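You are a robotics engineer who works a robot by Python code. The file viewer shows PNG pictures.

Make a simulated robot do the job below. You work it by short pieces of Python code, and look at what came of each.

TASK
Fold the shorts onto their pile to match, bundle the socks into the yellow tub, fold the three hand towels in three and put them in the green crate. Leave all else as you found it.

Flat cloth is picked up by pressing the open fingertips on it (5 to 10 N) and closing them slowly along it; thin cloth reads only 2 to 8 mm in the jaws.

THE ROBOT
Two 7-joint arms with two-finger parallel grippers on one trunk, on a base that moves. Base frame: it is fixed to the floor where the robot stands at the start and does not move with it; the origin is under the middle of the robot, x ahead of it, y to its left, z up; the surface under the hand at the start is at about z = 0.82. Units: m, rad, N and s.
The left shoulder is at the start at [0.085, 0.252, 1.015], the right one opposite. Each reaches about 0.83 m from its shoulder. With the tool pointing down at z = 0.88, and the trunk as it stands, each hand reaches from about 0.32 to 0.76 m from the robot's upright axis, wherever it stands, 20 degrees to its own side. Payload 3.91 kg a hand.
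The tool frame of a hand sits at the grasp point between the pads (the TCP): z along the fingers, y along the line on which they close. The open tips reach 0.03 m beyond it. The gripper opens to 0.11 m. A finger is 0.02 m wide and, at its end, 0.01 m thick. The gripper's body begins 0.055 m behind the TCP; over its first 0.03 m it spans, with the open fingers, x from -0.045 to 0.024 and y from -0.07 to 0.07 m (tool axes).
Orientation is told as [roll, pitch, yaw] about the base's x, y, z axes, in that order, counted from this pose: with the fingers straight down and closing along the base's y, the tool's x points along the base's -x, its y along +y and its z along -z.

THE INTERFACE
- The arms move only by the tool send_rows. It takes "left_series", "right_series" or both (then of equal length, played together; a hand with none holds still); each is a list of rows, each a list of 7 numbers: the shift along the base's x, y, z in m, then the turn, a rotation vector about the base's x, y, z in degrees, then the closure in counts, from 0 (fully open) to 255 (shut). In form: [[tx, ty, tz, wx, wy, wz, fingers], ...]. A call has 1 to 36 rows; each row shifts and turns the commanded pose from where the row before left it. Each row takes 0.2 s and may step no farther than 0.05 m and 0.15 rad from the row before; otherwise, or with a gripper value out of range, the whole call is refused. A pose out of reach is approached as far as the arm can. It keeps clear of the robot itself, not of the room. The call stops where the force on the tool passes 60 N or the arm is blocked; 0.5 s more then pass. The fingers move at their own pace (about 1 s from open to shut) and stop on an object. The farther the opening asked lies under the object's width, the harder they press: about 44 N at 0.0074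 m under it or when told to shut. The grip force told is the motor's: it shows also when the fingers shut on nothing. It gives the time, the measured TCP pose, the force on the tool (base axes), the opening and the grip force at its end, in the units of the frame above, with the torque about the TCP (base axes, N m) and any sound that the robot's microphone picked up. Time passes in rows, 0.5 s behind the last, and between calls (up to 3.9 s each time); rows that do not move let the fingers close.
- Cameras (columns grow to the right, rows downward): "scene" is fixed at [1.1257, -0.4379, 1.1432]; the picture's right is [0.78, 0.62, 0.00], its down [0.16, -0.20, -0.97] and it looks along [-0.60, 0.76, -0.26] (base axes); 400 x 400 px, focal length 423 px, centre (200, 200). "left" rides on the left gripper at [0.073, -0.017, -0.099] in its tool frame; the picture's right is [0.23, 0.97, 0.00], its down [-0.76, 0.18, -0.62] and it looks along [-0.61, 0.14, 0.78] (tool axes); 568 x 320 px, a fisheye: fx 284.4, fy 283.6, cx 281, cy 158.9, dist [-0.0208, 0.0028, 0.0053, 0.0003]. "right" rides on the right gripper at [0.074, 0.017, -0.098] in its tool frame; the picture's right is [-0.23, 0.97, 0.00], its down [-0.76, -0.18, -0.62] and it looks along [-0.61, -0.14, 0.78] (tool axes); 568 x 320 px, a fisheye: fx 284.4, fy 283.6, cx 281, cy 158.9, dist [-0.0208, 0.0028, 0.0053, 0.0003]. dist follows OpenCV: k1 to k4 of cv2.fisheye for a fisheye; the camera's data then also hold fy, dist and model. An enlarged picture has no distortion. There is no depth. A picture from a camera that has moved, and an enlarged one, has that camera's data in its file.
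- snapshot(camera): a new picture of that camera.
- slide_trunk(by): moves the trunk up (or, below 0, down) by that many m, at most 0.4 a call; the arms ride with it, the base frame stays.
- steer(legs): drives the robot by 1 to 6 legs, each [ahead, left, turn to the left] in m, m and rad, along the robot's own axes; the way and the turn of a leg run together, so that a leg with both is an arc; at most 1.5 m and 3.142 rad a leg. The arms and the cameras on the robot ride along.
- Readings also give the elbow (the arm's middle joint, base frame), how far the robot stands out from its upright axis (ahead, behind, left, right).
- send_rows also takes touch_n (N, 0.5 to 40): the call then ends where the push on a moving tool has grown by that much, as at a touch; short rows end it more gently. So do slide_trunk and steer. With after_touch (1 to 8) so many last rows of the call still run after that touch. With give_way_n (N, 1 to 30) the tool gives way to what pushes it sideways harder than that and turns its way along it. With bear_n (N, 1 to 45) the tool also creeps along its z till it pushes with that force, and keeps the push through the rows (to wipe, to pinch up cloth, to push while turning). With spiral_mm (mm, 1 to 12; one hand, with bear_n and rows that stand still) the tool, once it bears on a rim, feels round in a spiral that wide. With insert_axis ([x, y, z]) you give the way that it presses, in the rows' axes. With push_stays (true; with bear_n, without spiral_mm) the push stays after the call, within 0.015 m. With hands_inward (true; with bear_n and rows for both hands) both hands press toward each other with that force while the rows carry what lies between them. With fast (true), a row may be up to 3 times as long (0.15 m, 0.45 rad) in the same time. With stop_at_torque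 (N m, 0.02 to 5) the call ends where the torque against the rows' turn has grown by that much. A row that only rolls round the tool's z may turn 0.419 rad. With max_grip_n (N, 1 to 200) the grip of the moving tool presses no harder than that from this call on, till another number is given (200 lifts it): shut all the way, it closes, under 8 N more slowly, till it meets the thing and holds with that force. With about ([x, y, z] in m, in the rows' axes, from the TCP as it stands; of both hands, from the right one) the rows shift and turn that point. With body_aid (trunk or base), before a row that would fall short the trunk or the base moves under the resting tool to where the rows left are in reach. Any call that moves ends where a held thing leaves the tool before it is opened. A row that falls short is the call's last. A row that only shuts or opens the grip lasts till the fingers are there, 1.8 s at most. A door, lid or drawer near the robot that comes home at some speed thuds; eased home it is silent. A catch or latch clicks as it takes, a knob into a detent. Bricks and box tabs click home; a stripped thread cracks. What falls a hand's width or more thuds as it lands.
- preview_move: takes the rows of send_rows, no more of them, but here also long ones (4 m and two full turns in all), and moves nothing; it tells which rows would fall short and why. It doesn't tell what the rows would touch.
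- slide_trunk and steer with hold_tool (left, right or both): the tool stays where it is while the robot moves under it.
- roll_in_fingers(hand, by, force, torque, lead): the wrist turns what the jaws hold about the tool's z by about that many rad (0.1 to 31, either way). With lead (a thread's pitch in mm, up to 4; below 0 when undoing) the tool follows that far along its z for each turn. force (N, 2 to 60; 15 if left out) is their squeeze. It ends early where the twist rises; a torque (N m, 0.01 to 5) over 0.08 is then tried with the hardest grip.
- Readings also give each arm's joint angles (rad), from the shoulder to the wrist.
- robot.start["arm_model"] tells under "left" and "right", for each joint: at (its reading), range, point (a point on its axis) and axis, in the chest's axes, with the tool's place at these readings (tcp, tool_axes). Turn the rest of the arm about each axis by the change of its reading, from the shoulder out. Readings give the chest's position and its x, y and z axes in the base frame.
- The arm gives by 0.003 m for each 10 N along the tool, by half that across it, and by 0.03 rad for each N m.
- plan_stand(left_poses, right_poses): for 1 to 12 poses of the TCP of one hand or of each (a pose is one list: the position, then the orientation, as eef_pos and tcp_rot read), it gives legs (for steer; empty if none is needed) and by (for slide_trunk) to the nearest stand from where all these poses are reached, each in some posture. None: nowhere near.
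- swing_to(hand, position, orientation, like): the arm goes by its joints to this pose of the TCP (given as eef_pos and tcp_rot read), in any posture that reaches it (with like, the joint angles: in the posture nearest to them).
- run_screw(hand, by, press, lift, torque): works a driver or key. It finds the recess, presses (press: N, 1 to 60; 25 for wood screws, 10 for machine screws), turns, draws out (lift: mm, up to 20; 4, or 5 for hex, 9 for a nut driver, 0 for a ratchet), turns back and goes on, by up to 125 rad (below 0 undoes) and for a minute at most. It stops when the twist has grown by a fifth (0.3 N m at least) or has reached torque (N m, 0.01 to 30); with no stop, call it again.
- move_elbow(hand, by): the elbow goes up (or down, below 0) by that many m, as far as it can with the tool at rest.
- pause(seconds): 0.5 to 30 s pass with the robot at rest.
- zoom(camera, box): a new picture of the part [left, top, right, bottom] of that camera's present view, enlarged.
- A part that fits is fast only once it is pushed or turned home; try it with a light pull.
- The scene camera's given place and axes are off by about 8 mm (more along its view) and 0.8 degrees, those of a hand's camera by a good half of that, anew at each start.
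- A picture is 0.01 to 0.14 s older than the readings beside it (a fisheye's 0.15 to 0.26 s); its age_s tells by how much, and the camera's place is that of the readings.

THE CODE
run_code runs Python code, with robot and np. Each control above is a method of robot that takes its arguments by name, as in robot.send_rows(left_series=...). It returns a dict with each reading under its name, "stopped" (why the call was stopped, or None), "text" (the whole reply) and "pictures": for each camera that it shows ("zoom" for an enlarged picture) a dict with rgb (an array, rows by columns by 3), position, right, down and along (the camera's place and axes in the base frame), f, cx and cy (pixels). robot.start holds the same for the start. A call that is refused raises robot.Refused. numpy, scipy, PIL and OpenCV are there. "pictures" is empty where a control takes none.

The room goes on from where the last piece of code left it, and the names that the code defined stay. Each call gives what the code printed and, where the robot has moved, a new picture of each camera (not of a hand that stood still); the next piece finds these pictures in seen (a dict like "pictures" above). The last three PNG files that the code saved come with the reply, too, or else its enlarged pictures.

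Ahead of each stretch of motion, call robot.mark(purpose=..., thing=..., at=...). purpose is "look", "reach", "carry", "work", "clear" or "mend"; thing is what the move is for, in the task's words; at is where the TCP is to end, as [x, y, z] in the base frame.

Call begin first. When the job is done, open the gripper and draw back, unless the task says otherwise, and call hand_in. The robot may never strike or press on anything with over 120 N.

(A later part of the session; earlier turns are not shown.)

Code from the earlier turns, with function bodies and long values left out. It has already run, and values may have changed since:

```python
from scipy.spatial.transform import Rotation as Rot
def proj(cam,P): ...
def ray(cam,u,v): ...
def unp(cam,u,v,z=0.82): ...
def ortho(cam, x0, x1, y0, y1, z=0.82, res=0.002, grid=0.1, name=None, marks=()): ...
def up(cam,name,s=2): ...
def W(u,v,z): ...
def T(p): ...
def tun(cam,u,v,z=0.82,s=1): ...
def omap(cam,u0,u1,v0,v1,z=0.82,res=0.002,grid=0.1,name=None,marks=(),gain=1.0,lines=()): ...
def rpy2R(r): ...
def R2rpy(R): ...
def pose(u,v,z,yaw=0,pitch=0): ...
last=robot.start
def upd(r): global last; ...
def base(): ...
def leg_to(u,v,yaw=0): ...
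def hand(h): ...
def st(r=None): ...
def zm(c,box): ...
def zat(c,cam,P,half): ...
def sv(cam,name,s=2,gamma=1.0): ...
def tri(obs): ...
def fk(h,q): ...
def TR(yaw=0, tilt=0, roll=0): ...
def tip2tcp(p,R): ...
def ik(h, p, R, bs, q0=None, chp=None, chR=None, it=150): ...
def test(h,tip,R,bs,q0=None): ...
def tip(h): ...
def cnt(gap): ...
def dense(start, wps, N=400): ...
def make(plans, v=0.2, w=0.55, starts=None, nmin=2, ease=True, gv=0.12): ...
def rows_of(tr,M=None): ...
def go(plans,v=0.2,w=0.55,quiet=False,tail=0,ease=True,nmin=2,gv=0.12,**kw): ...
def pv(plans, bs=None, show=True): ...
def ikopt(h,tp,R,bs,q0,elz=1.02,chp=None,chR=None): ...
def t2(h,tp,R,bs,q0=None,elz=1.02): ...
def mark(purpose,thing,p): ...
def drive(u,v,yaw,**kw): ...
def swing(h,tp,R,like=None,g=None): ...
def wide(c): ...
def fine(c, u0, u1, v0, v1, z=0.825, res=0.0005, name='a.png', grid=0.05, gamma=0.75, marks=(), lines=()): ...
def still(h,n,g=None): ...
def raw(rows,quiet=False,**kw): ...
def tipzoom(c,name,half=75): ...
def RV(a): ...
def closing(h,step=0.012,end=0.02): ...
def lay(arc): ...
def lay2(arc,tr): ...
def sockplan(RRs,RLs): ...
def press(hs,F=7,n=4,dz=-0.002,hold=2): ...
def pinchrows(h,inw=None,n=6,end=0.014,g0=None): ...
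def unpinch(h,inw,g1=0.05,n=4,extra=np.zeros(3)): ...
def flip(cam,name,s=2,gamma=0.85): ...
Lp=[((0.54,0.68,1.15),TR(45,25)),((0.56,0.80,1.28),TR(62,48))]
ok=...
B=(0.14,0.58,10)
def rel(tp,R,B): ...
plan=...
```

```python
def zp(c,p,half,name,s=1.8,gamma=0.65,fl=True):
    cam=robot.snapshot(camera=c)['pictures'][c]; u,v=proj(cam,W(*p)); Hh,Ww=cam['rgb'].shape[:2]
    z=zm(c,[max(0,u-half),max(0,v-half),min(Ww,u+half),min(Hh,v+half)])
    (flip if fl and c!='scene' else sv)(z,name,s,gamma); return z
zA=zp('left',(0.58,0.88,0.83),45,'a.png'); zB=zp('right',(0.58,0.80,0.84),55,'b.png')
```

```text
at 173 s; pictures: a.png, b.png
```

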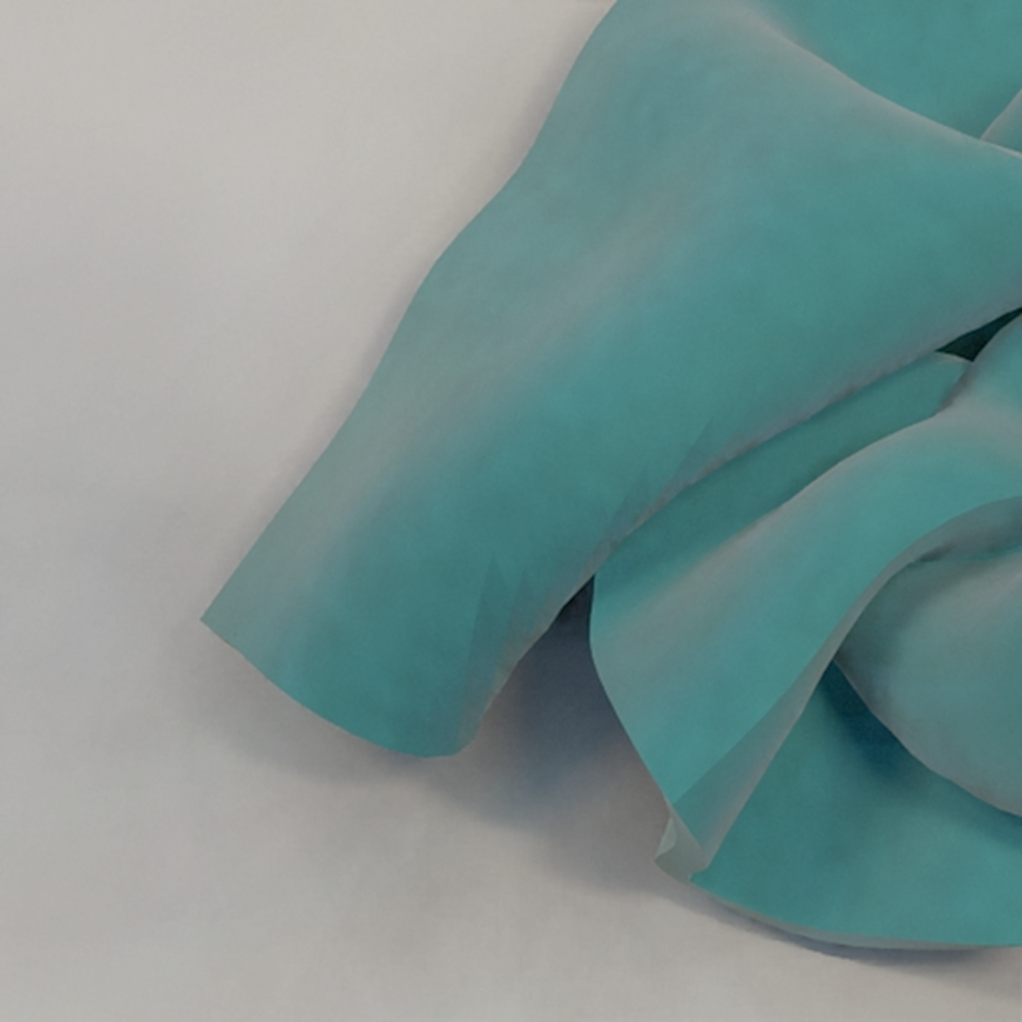

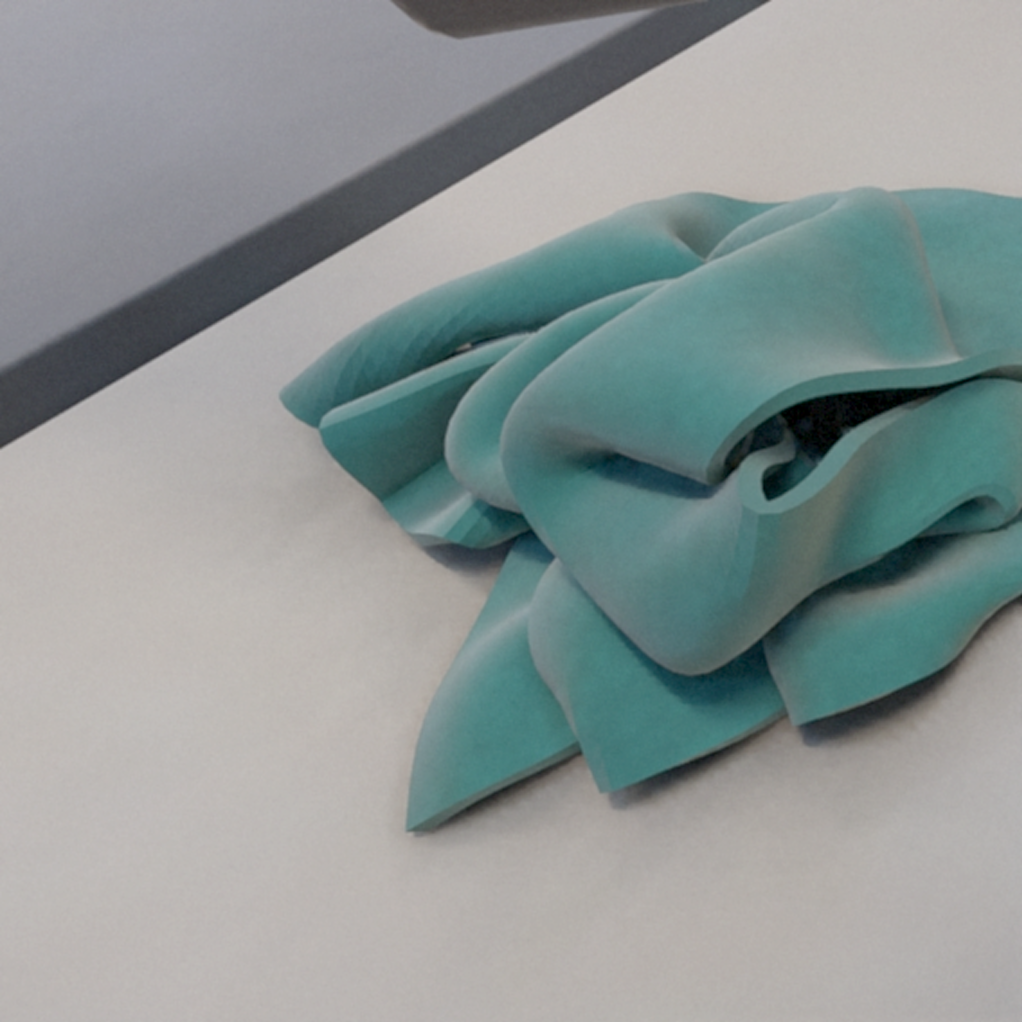

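```python
gA=np.array([0.690,0.750]); gB=np.array([0.568,0.893]); RA=TR(54,18); RBb=TR(23,-10)
plan={'right':[((0.66,0.68,0.96),RA,cnt(0.04)),((*gA,0.895),RA,cnt(0.04))],'left':[((0.565,0.89,0.97),RBb,cnt(0.05)),((*gB,0.895),RBb,cnt(0.05))]}
t=pv({h:plan[h]+[((*plan[h][-1][0][:2],0.824),None)] for h in plan})
if 'every row' in t:
    mark('reach','hand towels',(*gA,0.92)); go(plan,v=0.2)
    fine('right',0.58,0.8,0.64,0.86,name='a.png',res=0.0003,z=0.825,marks=[gA],gamma=0.7); fine('left',0.48,0.7,0.78,1.0,name='b.png',res=0.0003,z=0.835,marks=[gB],gamma=0.7)
```

```text
every row is in reach
NOTE ["left joints allow a turn about the tool's z of: [4.014, -1.92]", "right joints allow a turn about the tool's z of: [6.109, -0.175]"]
rows 9
t 175.4 stopped None base [0.146 0.586 0.172] trunk [-0.473, 0.041]
left [0.5729 0.894  0.9253] rpy [ 0.   9.9 22.7] F [-0.8  0.1 -0.3] gap 0.0495 gf 0.0 elbow [0.35 1.08 1.15] q [ 1.57  0.74 -1.48  1.62  1.51 -1.56  1.1 ]
right [0.6848 0.7414 0.9234] rpy [  0.  -17.8  54. ] F [ 0.2 -0.2 -0.4] gap 0.0393 gf 0.1 elbow [0.54 0.41 1.13] q [ 1.59  0.06 -1.51  1.17 -1.95  1.22 -2.78]
at 175 s; pictures: scene, right, left, a.png, b.png
```

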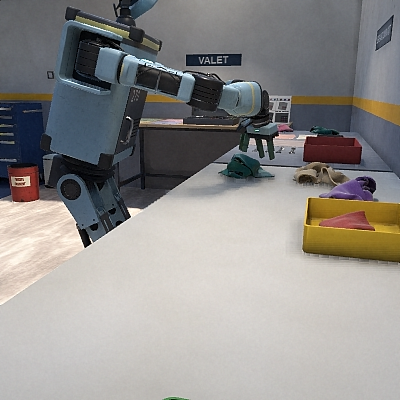

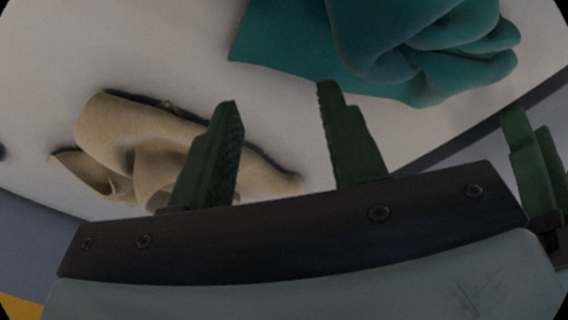

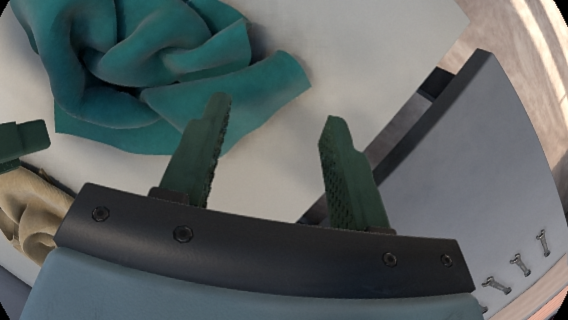

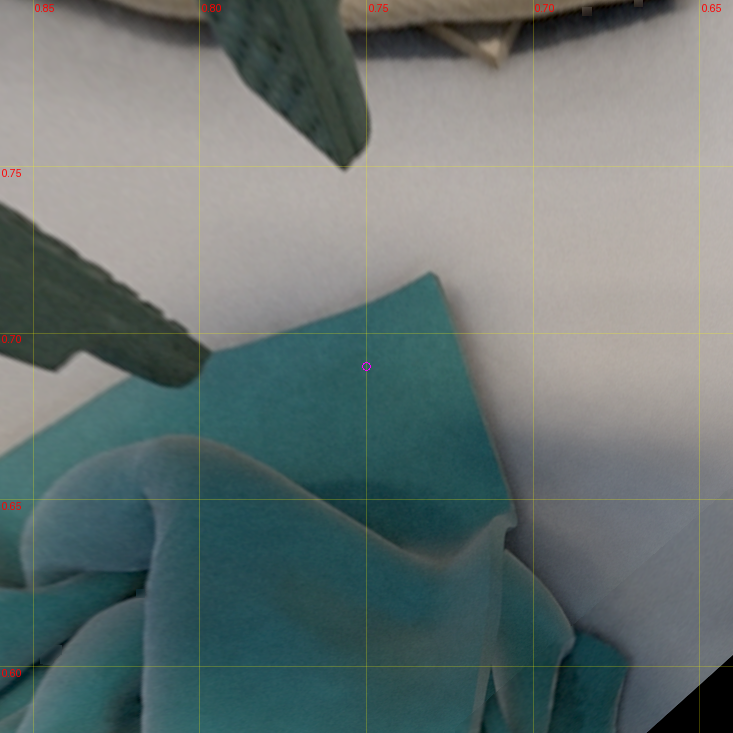

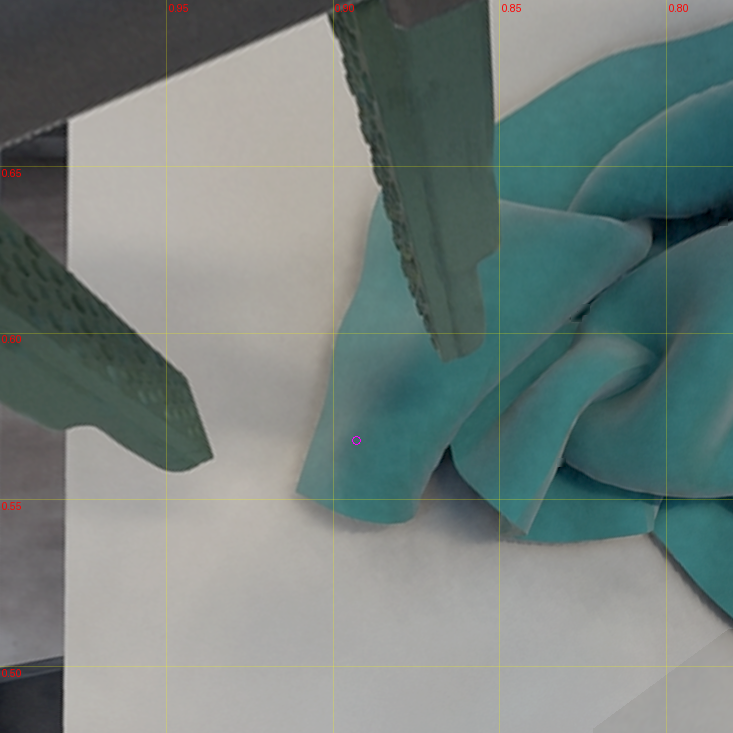

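```python
gA=np.array([0.691,0.751]); gB=np.array([0.562,0.891]); RBb=TR(12,-8)
mark('reach','hand towels',(*gA,0.855))
go({'right':[((*gA,0.838),RA)],'left':[((*gB,0.8295),RBb)]},v=0.08)
press(('right',),F=7,n=3,hold=3); print(tip('right')[0],last['right_ft_force'])
mark('work','hand towels',(*gA,0.855))
raw({'right':pinchrows('right',None,n=5,end=0.016)},bear_n=7,insert_axis=[0,0,-1],quiet=True)
raw({'left':[[0,0,0,0,0,0,cnt(0.025)],[0,0,0,0,0,0,255],[0,0,0,0,0,0,255]]})
tipzoom('left','a.png',90); tipzoom('right','b.png',90)
```

```text
NOTE ["left joints allow a turn about the tool's z of: [3.84, -2.094]", "right joints allow a turn about the tool's z of: [6.283, -0.175]"]
rows 6
t 176.9 stopped None base [0.146 0.586 0.172] trunk [-0.473, 0.041]
left [0.5669 0.8916 0.8627] rpy [-0.3  7.6 12.1] F [1.  0.8 7.2] gap 0.0495 gf 0.0 elbow [0.35 1.08 1.12] q [ 1.48  0.72 -1.52  1.59  1.39 -1.45  0.92]
right [0.6846 0.7436 0.8665] rpy [  0.  -17.8  54. ] F [ 0.1 -0.1 -0.6] gap 0.0393 gf 0.0 elbow [0.53 0.42 1.1 ] q [ 1.51  0.02 -1.55  1.06 -1.98  1.12 -2.82]
NOTE ['left_mean force: [-0.09, 1.65, 7.69]', 'right_mean force: [0.86, -1.62, 9.48]', "right joints allow a turn about the tool's z of: [6.283, -0.175]"]
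[0.690463   0.75115603 0.82890418] [1.0, -0.6, 6.4]
NOTE ['left_mean force: [-0.3, 1.15, 6.96]', 'right_mean force: [-0.08, -0.01, 7.04]', "right joints allow a turn about the tool's z of: [6.283, -0.175]"]
NOTE ['left_mean force: [-0.44, 0.19, 8.16]', 'right_mean force: [0.24, 0.22, 6.97]', "left joints allow a turn about the tool's z of: [3.84, -2.094]"]
t 188.0 stopped None base [0.146 0.586 0.172] trunk [-0.473, 0.041]
left [0.5674 0.8915 0.8628] rpy [-0.1  7.9 12. ] F [-0.3  0.7  8.5] gap 0.0084 gf 18.0 elbow [0.35 1.07 1.12] q [ 1.48  0.71 -1.52  1.58  1.39 -1.46  0.92]
right [0.6852 0.744  0.8579] rpy [  0.  -18.7  54.1] F [0.4 0.3 7. ] gap 0.0 gf 30.8 elbow [0.52 0.42 1.1 ] q [ 1.49  0.02 -1.56  1.05 -1.99  1.08 -2.82]
tips {'left': array([0.5633, 0.8907, 0.8331])}
at 188 s; pictures: scene, right, left, a.png, b.png
```

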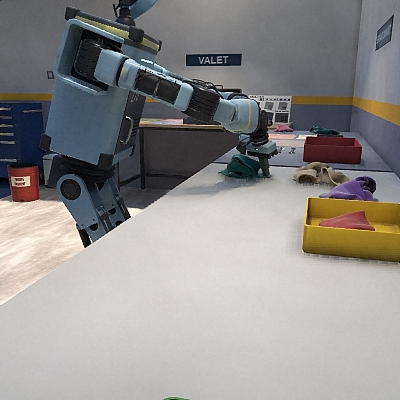

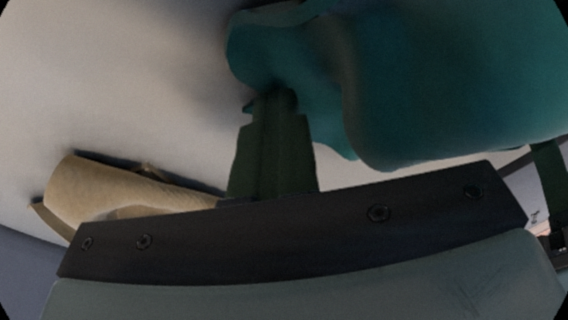

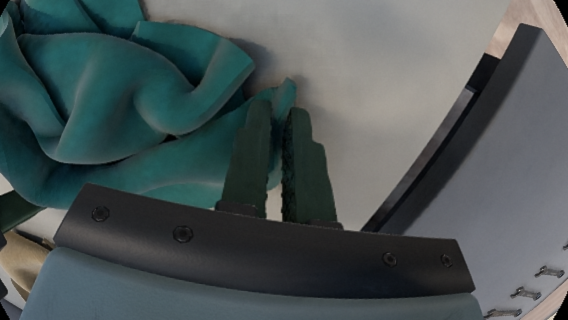

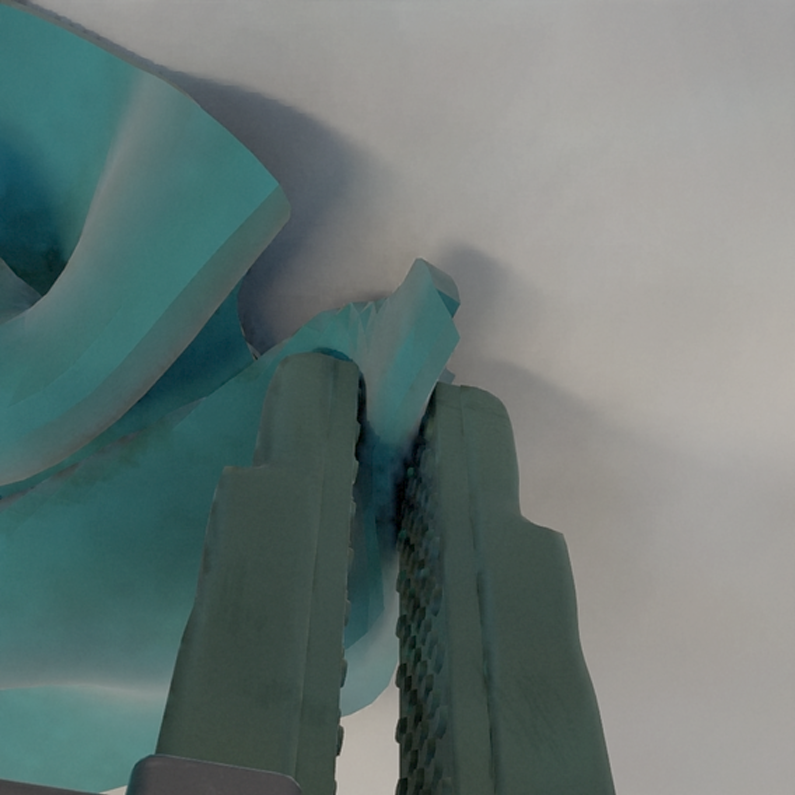

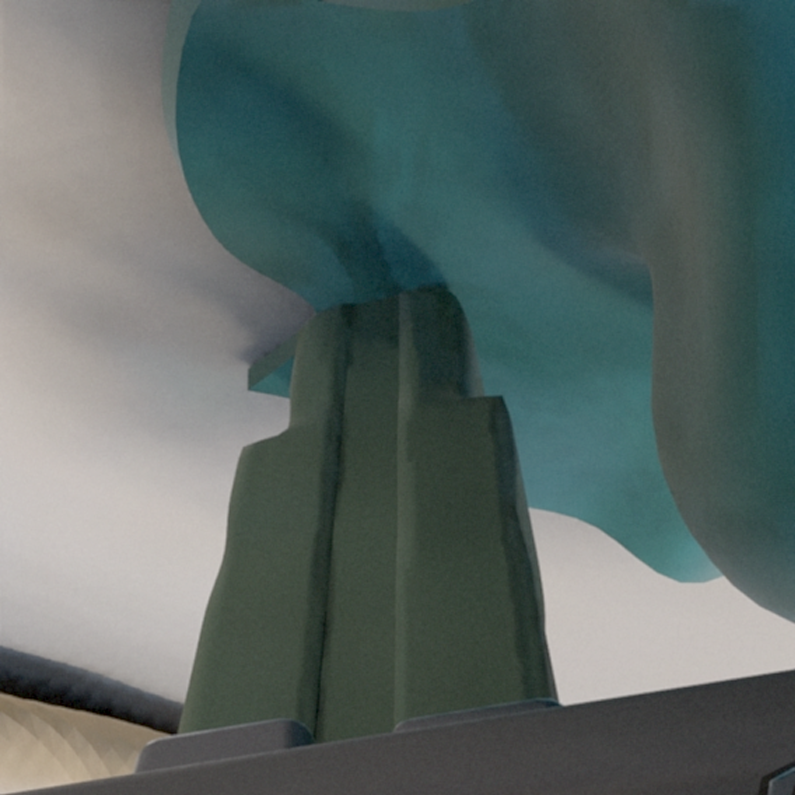

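```python
mark('mend','hand towels',(0.685,0.745,0.905))
go({'right':[((0.691,0.751,0.85),RA,255),((0.691,0.751,0.88),RA,cnt(0.06))]},v=0.08,gv=0.08,tail=1)
fine('right',0.58,0.8,0.64,0.86,name='a.png',res=0.0003,z=0.826,marks=[gA],gamma=0.6)
sv(zm('scene',[215,140,285,195]),'c.png',2,0.8)
```

```text
NOTE ["right joints allow a turn about the tool's z of: [6.109, -0.175]"]
rows 8
t 190.0 stopped None base [0.146 0.586 0.172] trunk [-0.473, 0.041]
left [0.5678 0.8917 0.8627] rpy [-0.1  7.9 12. ] F [-0.4  0.7  8.3] gap 0.0084 gf 17.3 elbow [0.35 1.08 1.12] q [ 1.48  0.71 -1.52  1.58  1.39 -1.46  0.92]
right [0.6857 0.7426 0.9053] rpy [ -0.1 -17.5  54.1] F [ 0.3  0.1 -0.1] gap 0.06 gf 0.0 elbow [0.53 0.41 1.12] q [ 1.57  0.04 -1.53  1.12 -1.95  1.18 -2.79]
at 190 s; pictures: scene, right, a.png, c.png
```

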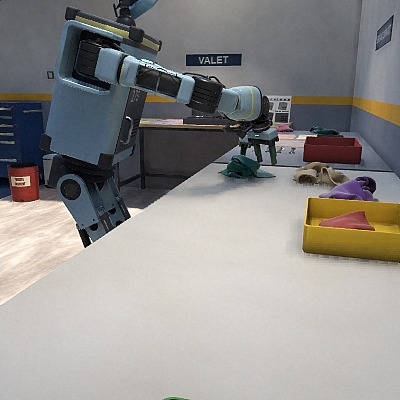

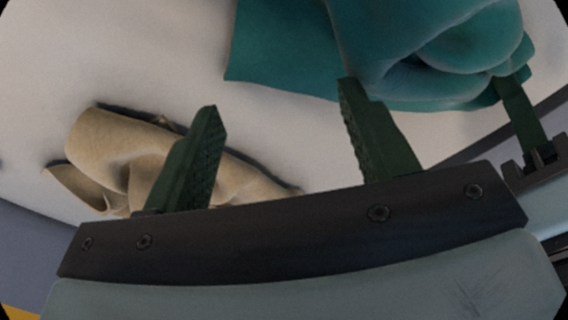

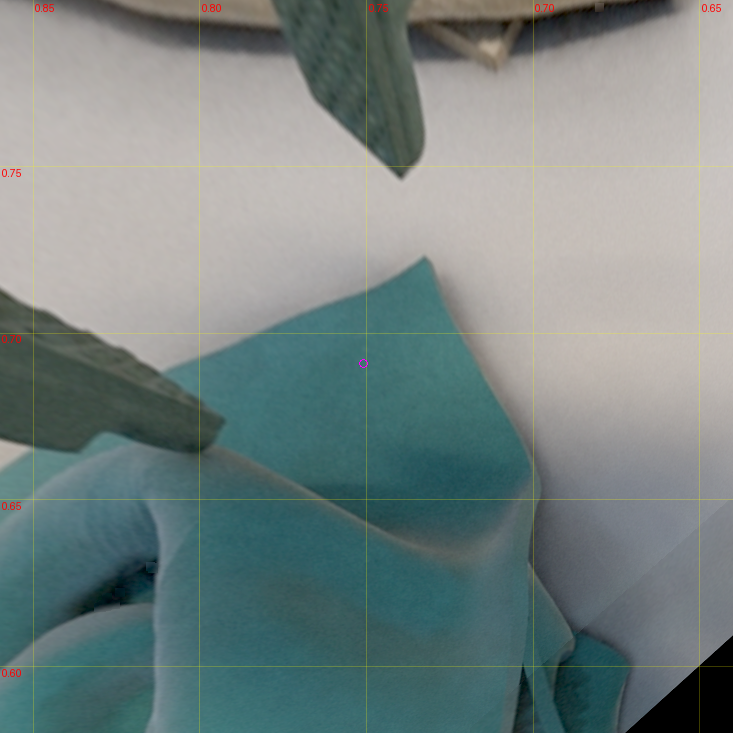

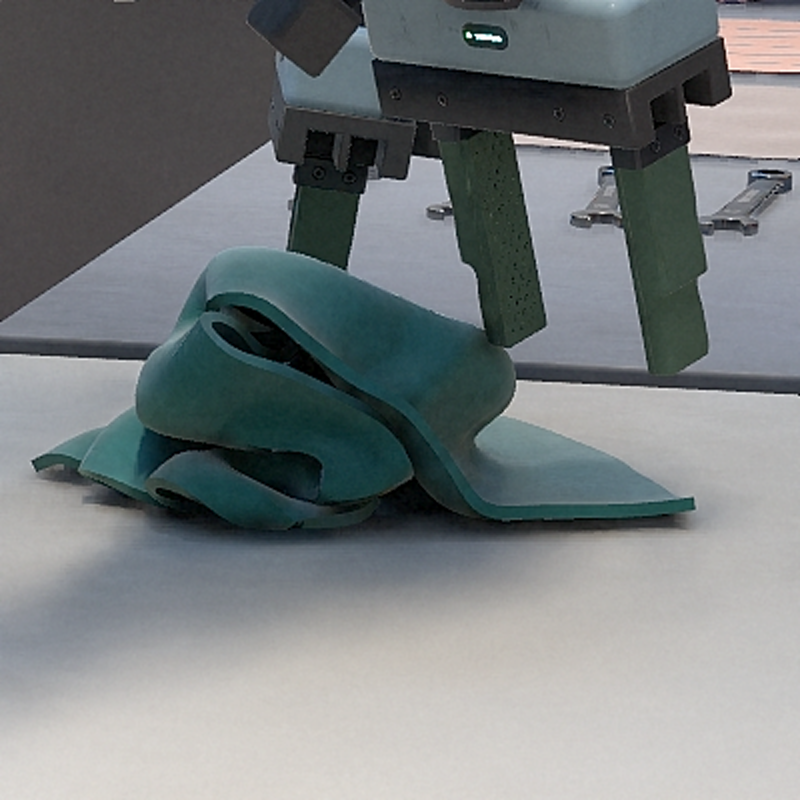

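```python
gA=np.array([0.686,0.759]); RA=TR(42,6)
plan={'right':[((0.69,0.757,0.862),RA),((*gA,0.835),RA)]}
if 'every row' in pv(plan):
    go(plan,v=0.06,quiet=True)
    press(('right',),F=9,n=2,hold=3); print(tip('right')[0],last['right_ft_force'])
    raw({'right':pinchrows('right',None,n=7,end=0.018)},bear_n=9,insert_axis=[0,0,-1])
    tipzoom('right','b.png',90)
```

```text
every row is in reach
NOTE ["right joints allow a turn about the tool's z of: [5.934, -0.175]"]
NOTE ['left_mean force: [0.02, 1.3, 8.74]', 'right_mean force: [0.86, -1.33, 10.36]', "right joints allow a turn about the tool's z of: [5.934, -0.175]"]
[0.68527684 0.75921967 0.82987694] [0.3, -1.6, 9.2]
NOTE ['left_mean force: [0.12, 0.75, 8.14]', 'right_mean force: [-1.49, 0.52, 8.72]', "right joints allow a turn about the tool's z of: [5.934, -0.175]"]
t 196.7 stopped None base [0.146 0.586 0.172] trunk [-0.473, 0.041]
left [0.5674 0.8916 0.8627] rpy [-0.1  7.8 12. ] F [0.5 0.6 8.1] gap 0.0084 gf 17.4 elbow [0.35 1.07 1.12] q [ 1.48  0.71 -1.52  1.58  1.39 -1.46  0.92]
right [0.6827 0.7581 0.8588] rpy [ 0.5 -5.9 41.6] F [-1.1  0.5  9. ] gap 0.0039 gf 35.4 elbow [0.5  0.5  1.12] q [ 1.53 -0.23 -1.55  0.64 -1.87  1.27 -2.8 ]
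tips {'right': array([0.6848, 0.7603, 0.829 ])}
at 197 s; pictures: scene, right, b.png
```

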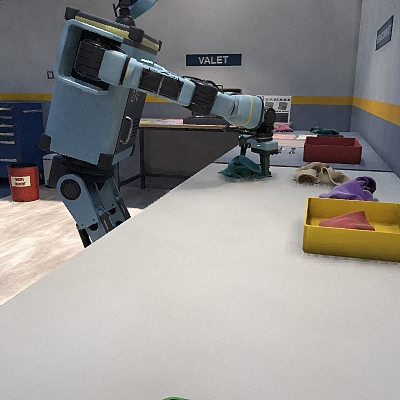

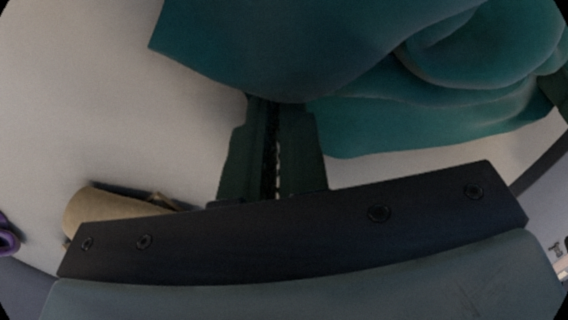

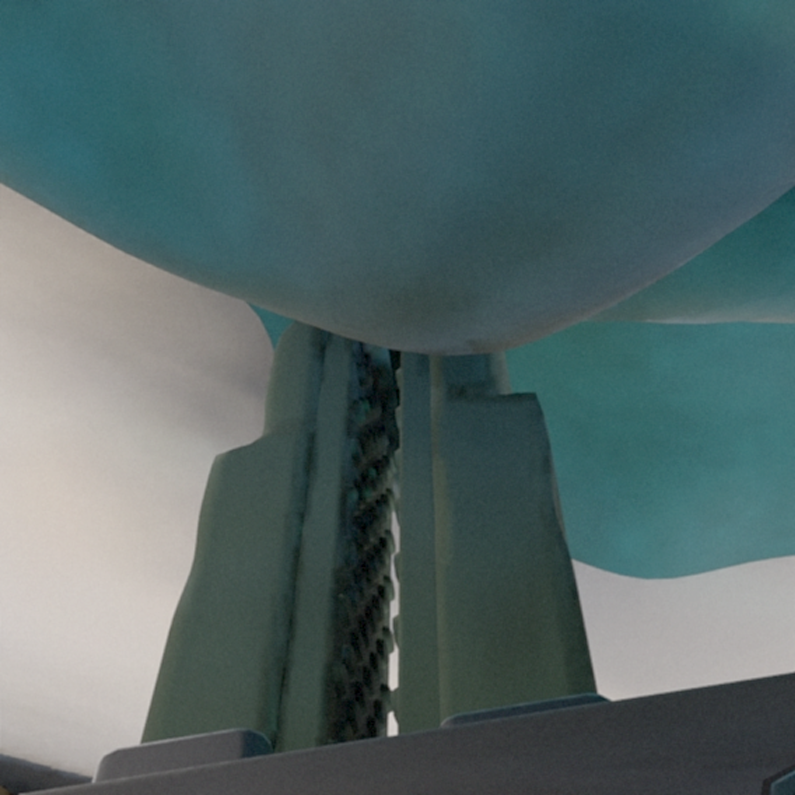

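```python
mark('work','hand towels',(0.66,0.66,1.05))
plan={'right':[((0.688,0.752,0.88),RA),((0.665,0.66,1.02),TR(20,8))],'left':[((0.563,0.892,0.88),RBb),((0.585,0.86,1.02),TR(-10,5))]}
if 'every row' in pv(plan): go(plan,v=0.1)
sv(zm('scene',[190,95,300,195]),'c.png',2.3,0.8)
tipzoom('left','a.png',120); tipzoom('right','b.png',120)
```

```text
every row is in reach
NOTE ["left joints allow a turn about the tool's z of: [3.665, -2.269]", "right joints allow a turn about the tool's z of: [5.236, -0.873]"]
rows 13
t 199.8 stopped None base [0.146 0.586 0.172] trunk [-0.473, 0.041]
left [0.5817 0.8553 1.0476] rpy [ -0.9  -5.2 -10.4] F [  4.9 -14.4  -0.9] gap 0.0075 gf 13.8 elbow [0.36 1.09 1.19] q [ 1.74  0.75 -1.37  1.86  1.47 -1.64  0.74]
right [0.6588 0.6627 1.0473] rpy [ 0.9 -8.5 20.5] F [-4.8 14.5  0.4] gap 0.0042 gf 35.7 elbow [0.55 0.35 1.2 ] q [ 1.79  0.23 -1.42  1.47 -1.78  1.61 -2.1 ]
at 200 s; pictures: scene, right, left, c.png, a.png, b.png
```

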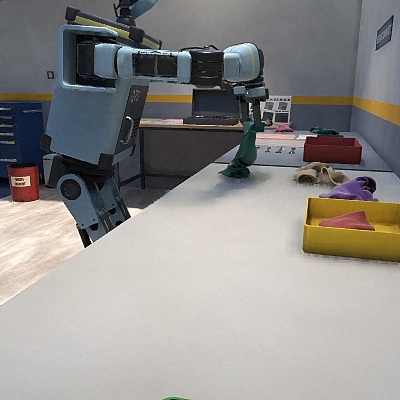

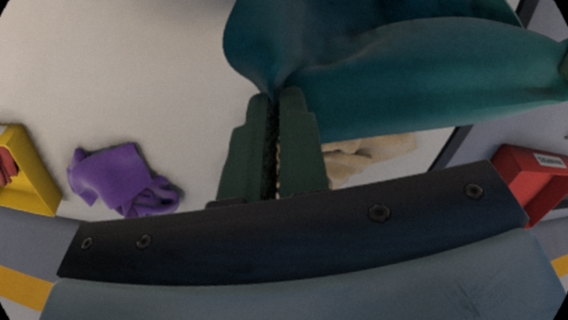

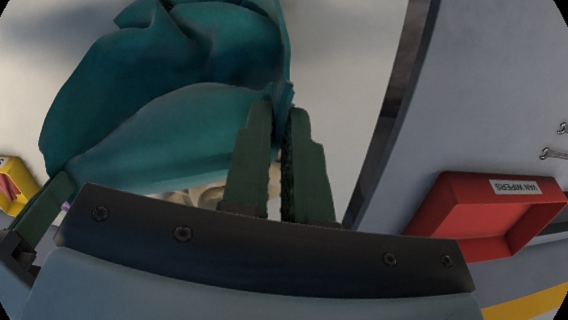

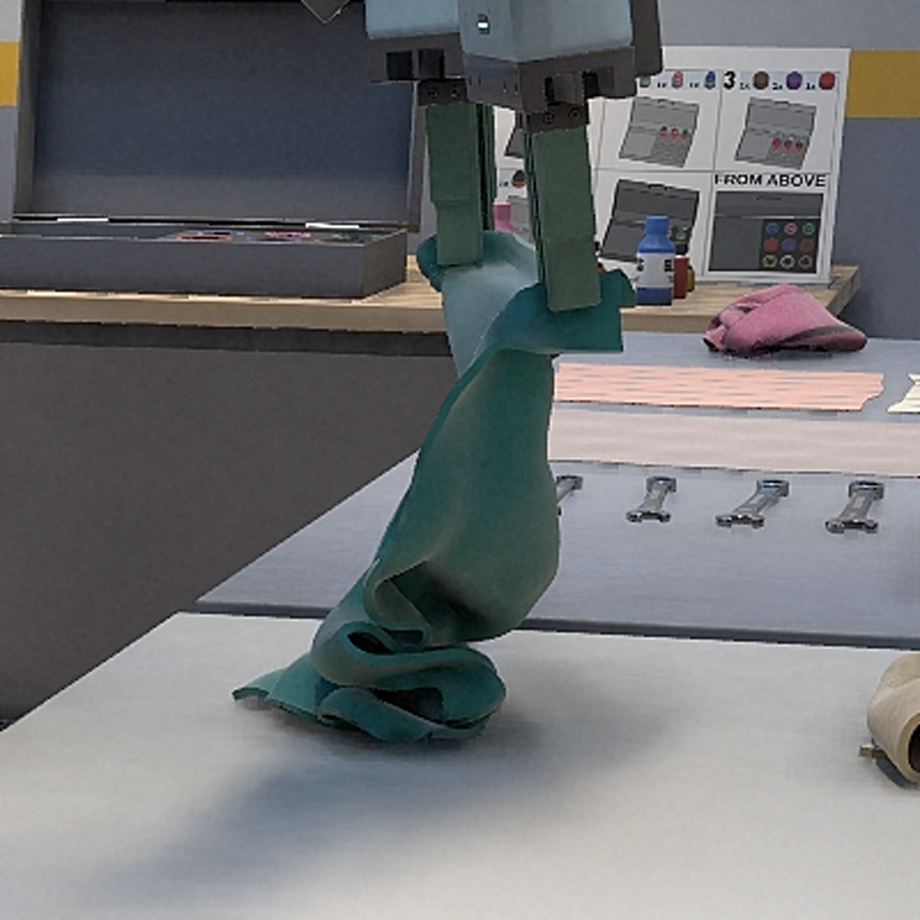

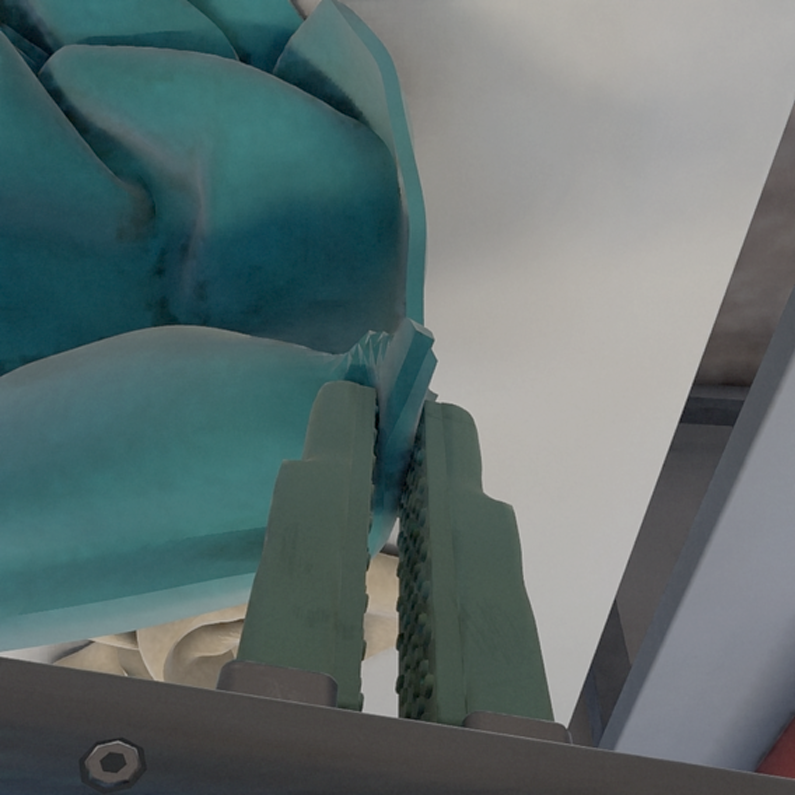

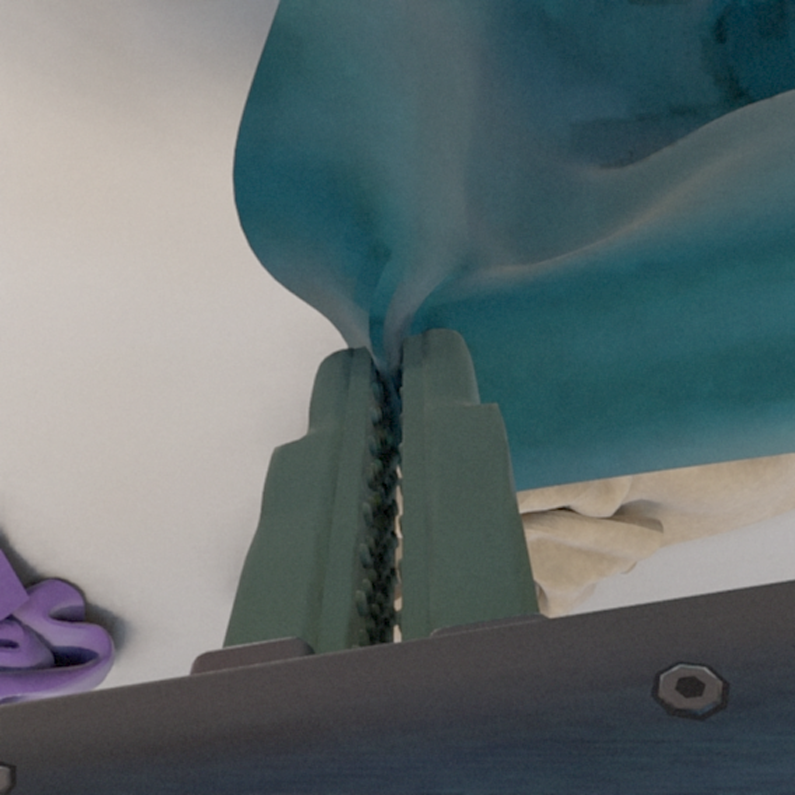

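```python
def two(u,v,z,s,RL_,RR_,lean=0,ang=0):
    d=np.array([-np.sin(np.radians(ang)),np.cos(np.radians(ang))])*s/2; Q=Rot.from_euler('z',ang,degrees=True).as_matrix()@RV(lean)
    return ((u+d[0],v+d[1],z),Q@RL_),((u-d[0],v-d[1],z),Q@RR_)
def twoplan(L): 
    P=[two(*x) for x in L]; return {'left':[p[0] for p in P],'right':[p[1] for p in P]}
HL=TR(-28,0); HR=TR(2,0); S_=0.194
plan=twoplan([(0.622,0.755,1.06,S_,HL,HR,8,20),(0.62,0.70,1.2,S_,HL,HR,15,10),(0.62,0.62,1.33,S_,HL,HR,24,0)])
mark('work','hand towels',(0.61,0.52,1.36))
if 'every row' in pv(plan): go(plan,v=0.16,w=0.4)
sv(zm('scene',[165,20,345,200]),'c.png',2.5,0.8)
flip(wide('right'),'b.png',1.6,0.7)
```

```text
every row is in reach
NOTE ["left joints allow a turn about the tool's z of: [3.491, -2.443]", "right joints allow a turn about the tool's z of: [4.887, -1.047]"]
rows 12
t 202.9 stopped None base [0.146 0.586 0.172] trunk [-0.473, 0.041]
left [0.6066 0.7193 1.3566] rpy [ 12.1 -20.9 -29.6] F [ 0.3 -7.8 -0.7] gap 0.0069 gf 11.0 elbow [0.39 0.96 1.4 ] q [ 2.42  0.31 -1.36  1.46  1.7  -1.78  0.55]
right [0.6102 0.5199 1.3558] rpy [ -1.7 -23.7   2.1] F [ 0.9  7.7 -0.4] gap 0.0039 gf 35.6 elbow [0.47 0.24 1.42] q [ 2.58  0.53 -1.54  1.66 -1.31  1.8  -1.86]
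at 204 s; pictures: scene, right, left, c.png, b.png
```

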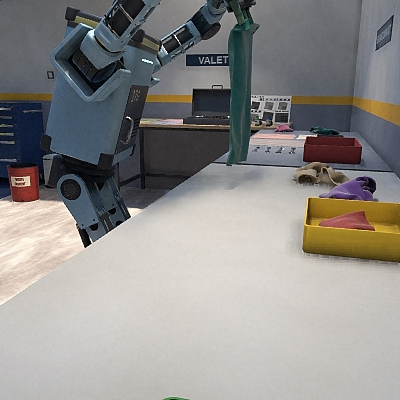

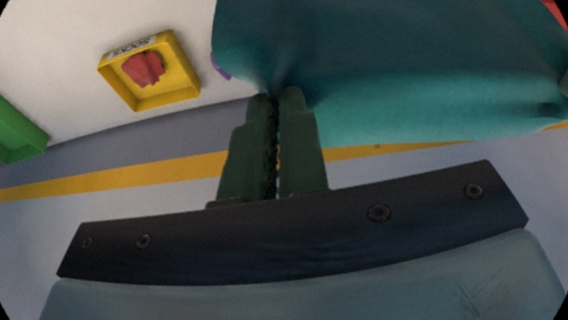

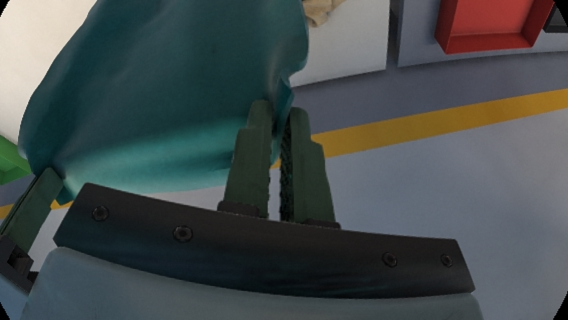

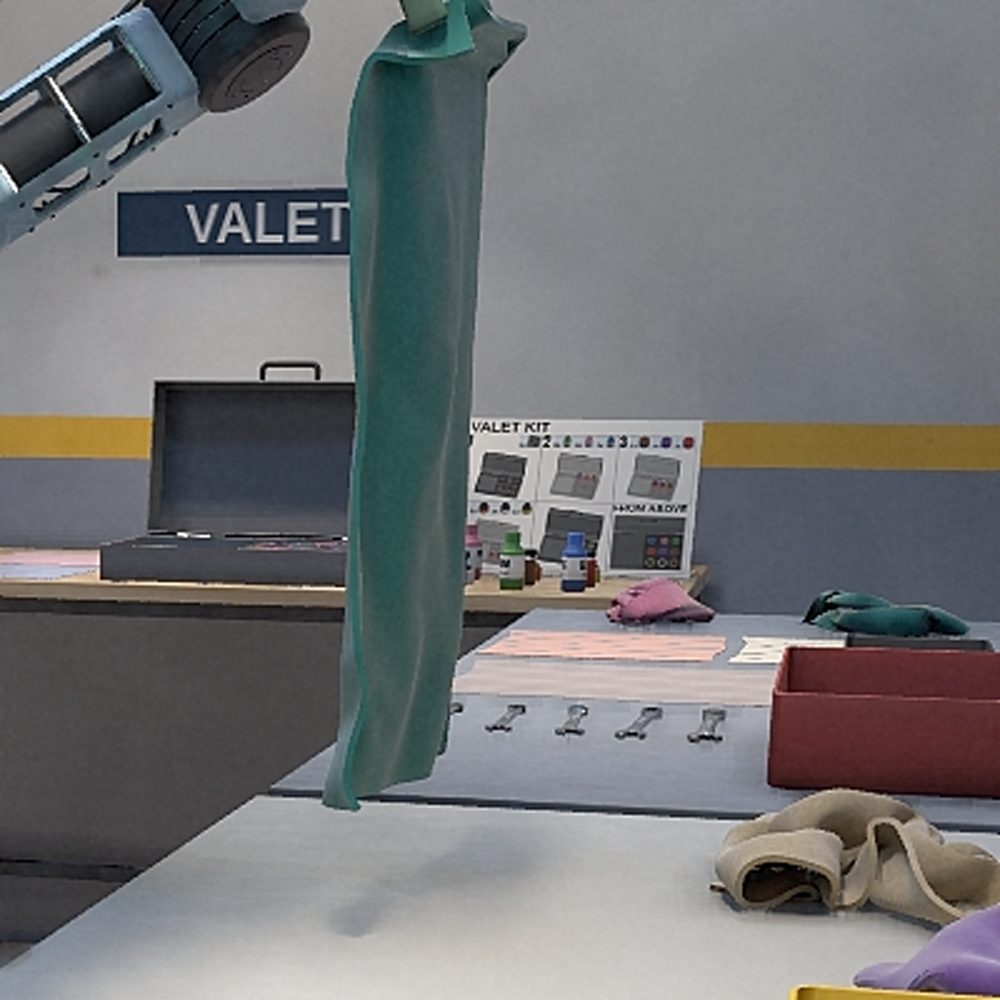

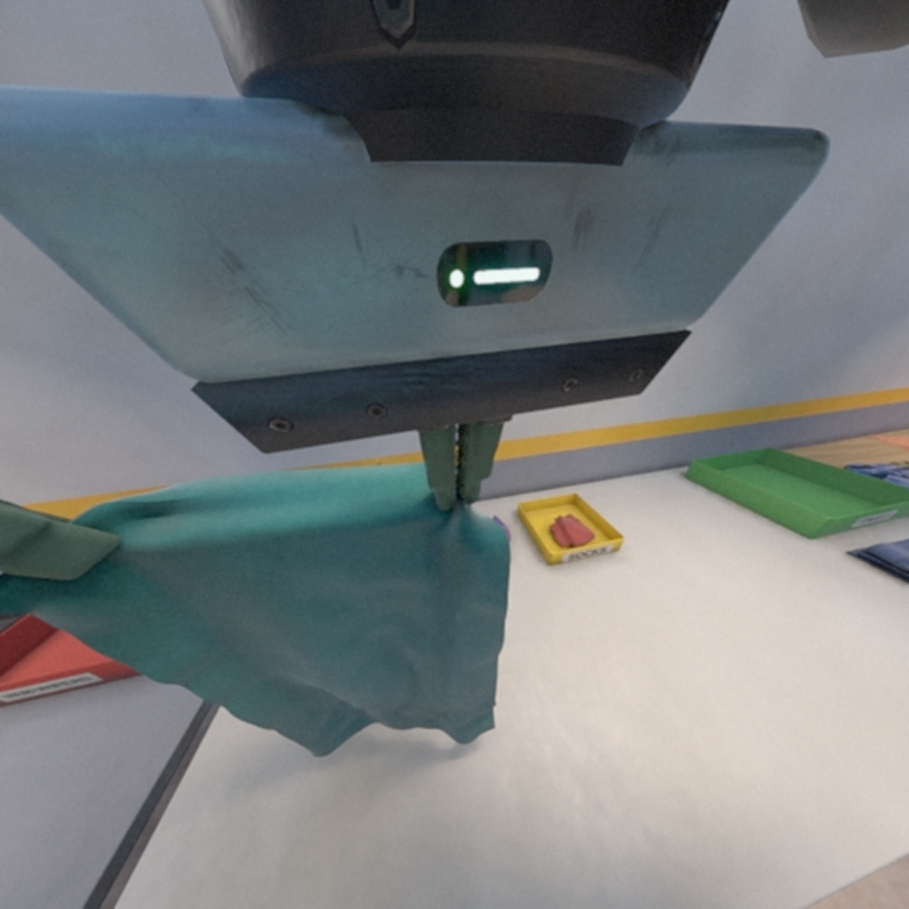

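```python
sc=zm('scene',[165,20,345,200]); wr=wide('right')
def unflip(x,y,s): return (568-x/s,568-y/s)
print('right bottom',tri([(sc,357/2.5,808/2.5),(wr,*unflip(462,744,1.6))]),tri([(sc,328/2.5,805/2.5),(wr,*unflip(494,727,1.6))]))
print('left bottom',tri([(sc,432/2.5,777/2.5),(wr,*unflip(320,756,1.6))]))
S_=0.19
mark('carry','hand towels',(0.66,-0.375,1.35))
go(twoplan([(0.64,0.665,1.325,S_,HL,HR,24,10)]),v=0.1,quiet=True)
drive(0.15,-0.28,0); st()
sv(zm('scene',[0,0,400,400]),'c.png',2,0.8)
flip(wide('right'),'b.png',1.6,0.7); flip(wide('left'),'a.png',1.6,0.7)
```

```text
right bottom (array([0.583 , 0.5465, 0.8883]), array([0.0007, 0.0007])) (array([0.5817, 0.4945, 0.8998]), array([0.0045, 0.0045]))
left bottom (array([0.6034, 0.7553, 0.8778]), array([0.0114, 0.0114]))
NOTE ["left joints allow a turn about the tool's z of: [3.491, -2.443]", "right joints allow a turn about the tool's z of: [5.236, -0.873]"]
t 217.6 stopped None base [ 0.147 -0.291 -0.006] trunk [-0.474, 0.04]
left [ 0.6383 -0.2048  1.3524] rpy [ 12.  -20.7 -30.2] F [ 0.5 -2.5  0. ] gap 0.0063 gf 8.6 elbow [0.45 0.05 1.4 ] q [ 2.46  0.38 -1.46  1.47  1.72 -1.78  0.63]
right [ 0.6373 -0.3984  1.352 ] rpy [ -0.9 -23.8   1.9] F [ 0.3  1.8 -0.5] gap 0.0039 gf 35.2 elbow [ 0.43 -0.65  1.41] q [ 2.51  0.42 -1.53  1.49 -1.37  1.72 -2.08]
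at 219 s; pictures: scene, right, left, c.png, b.png, a.png
```

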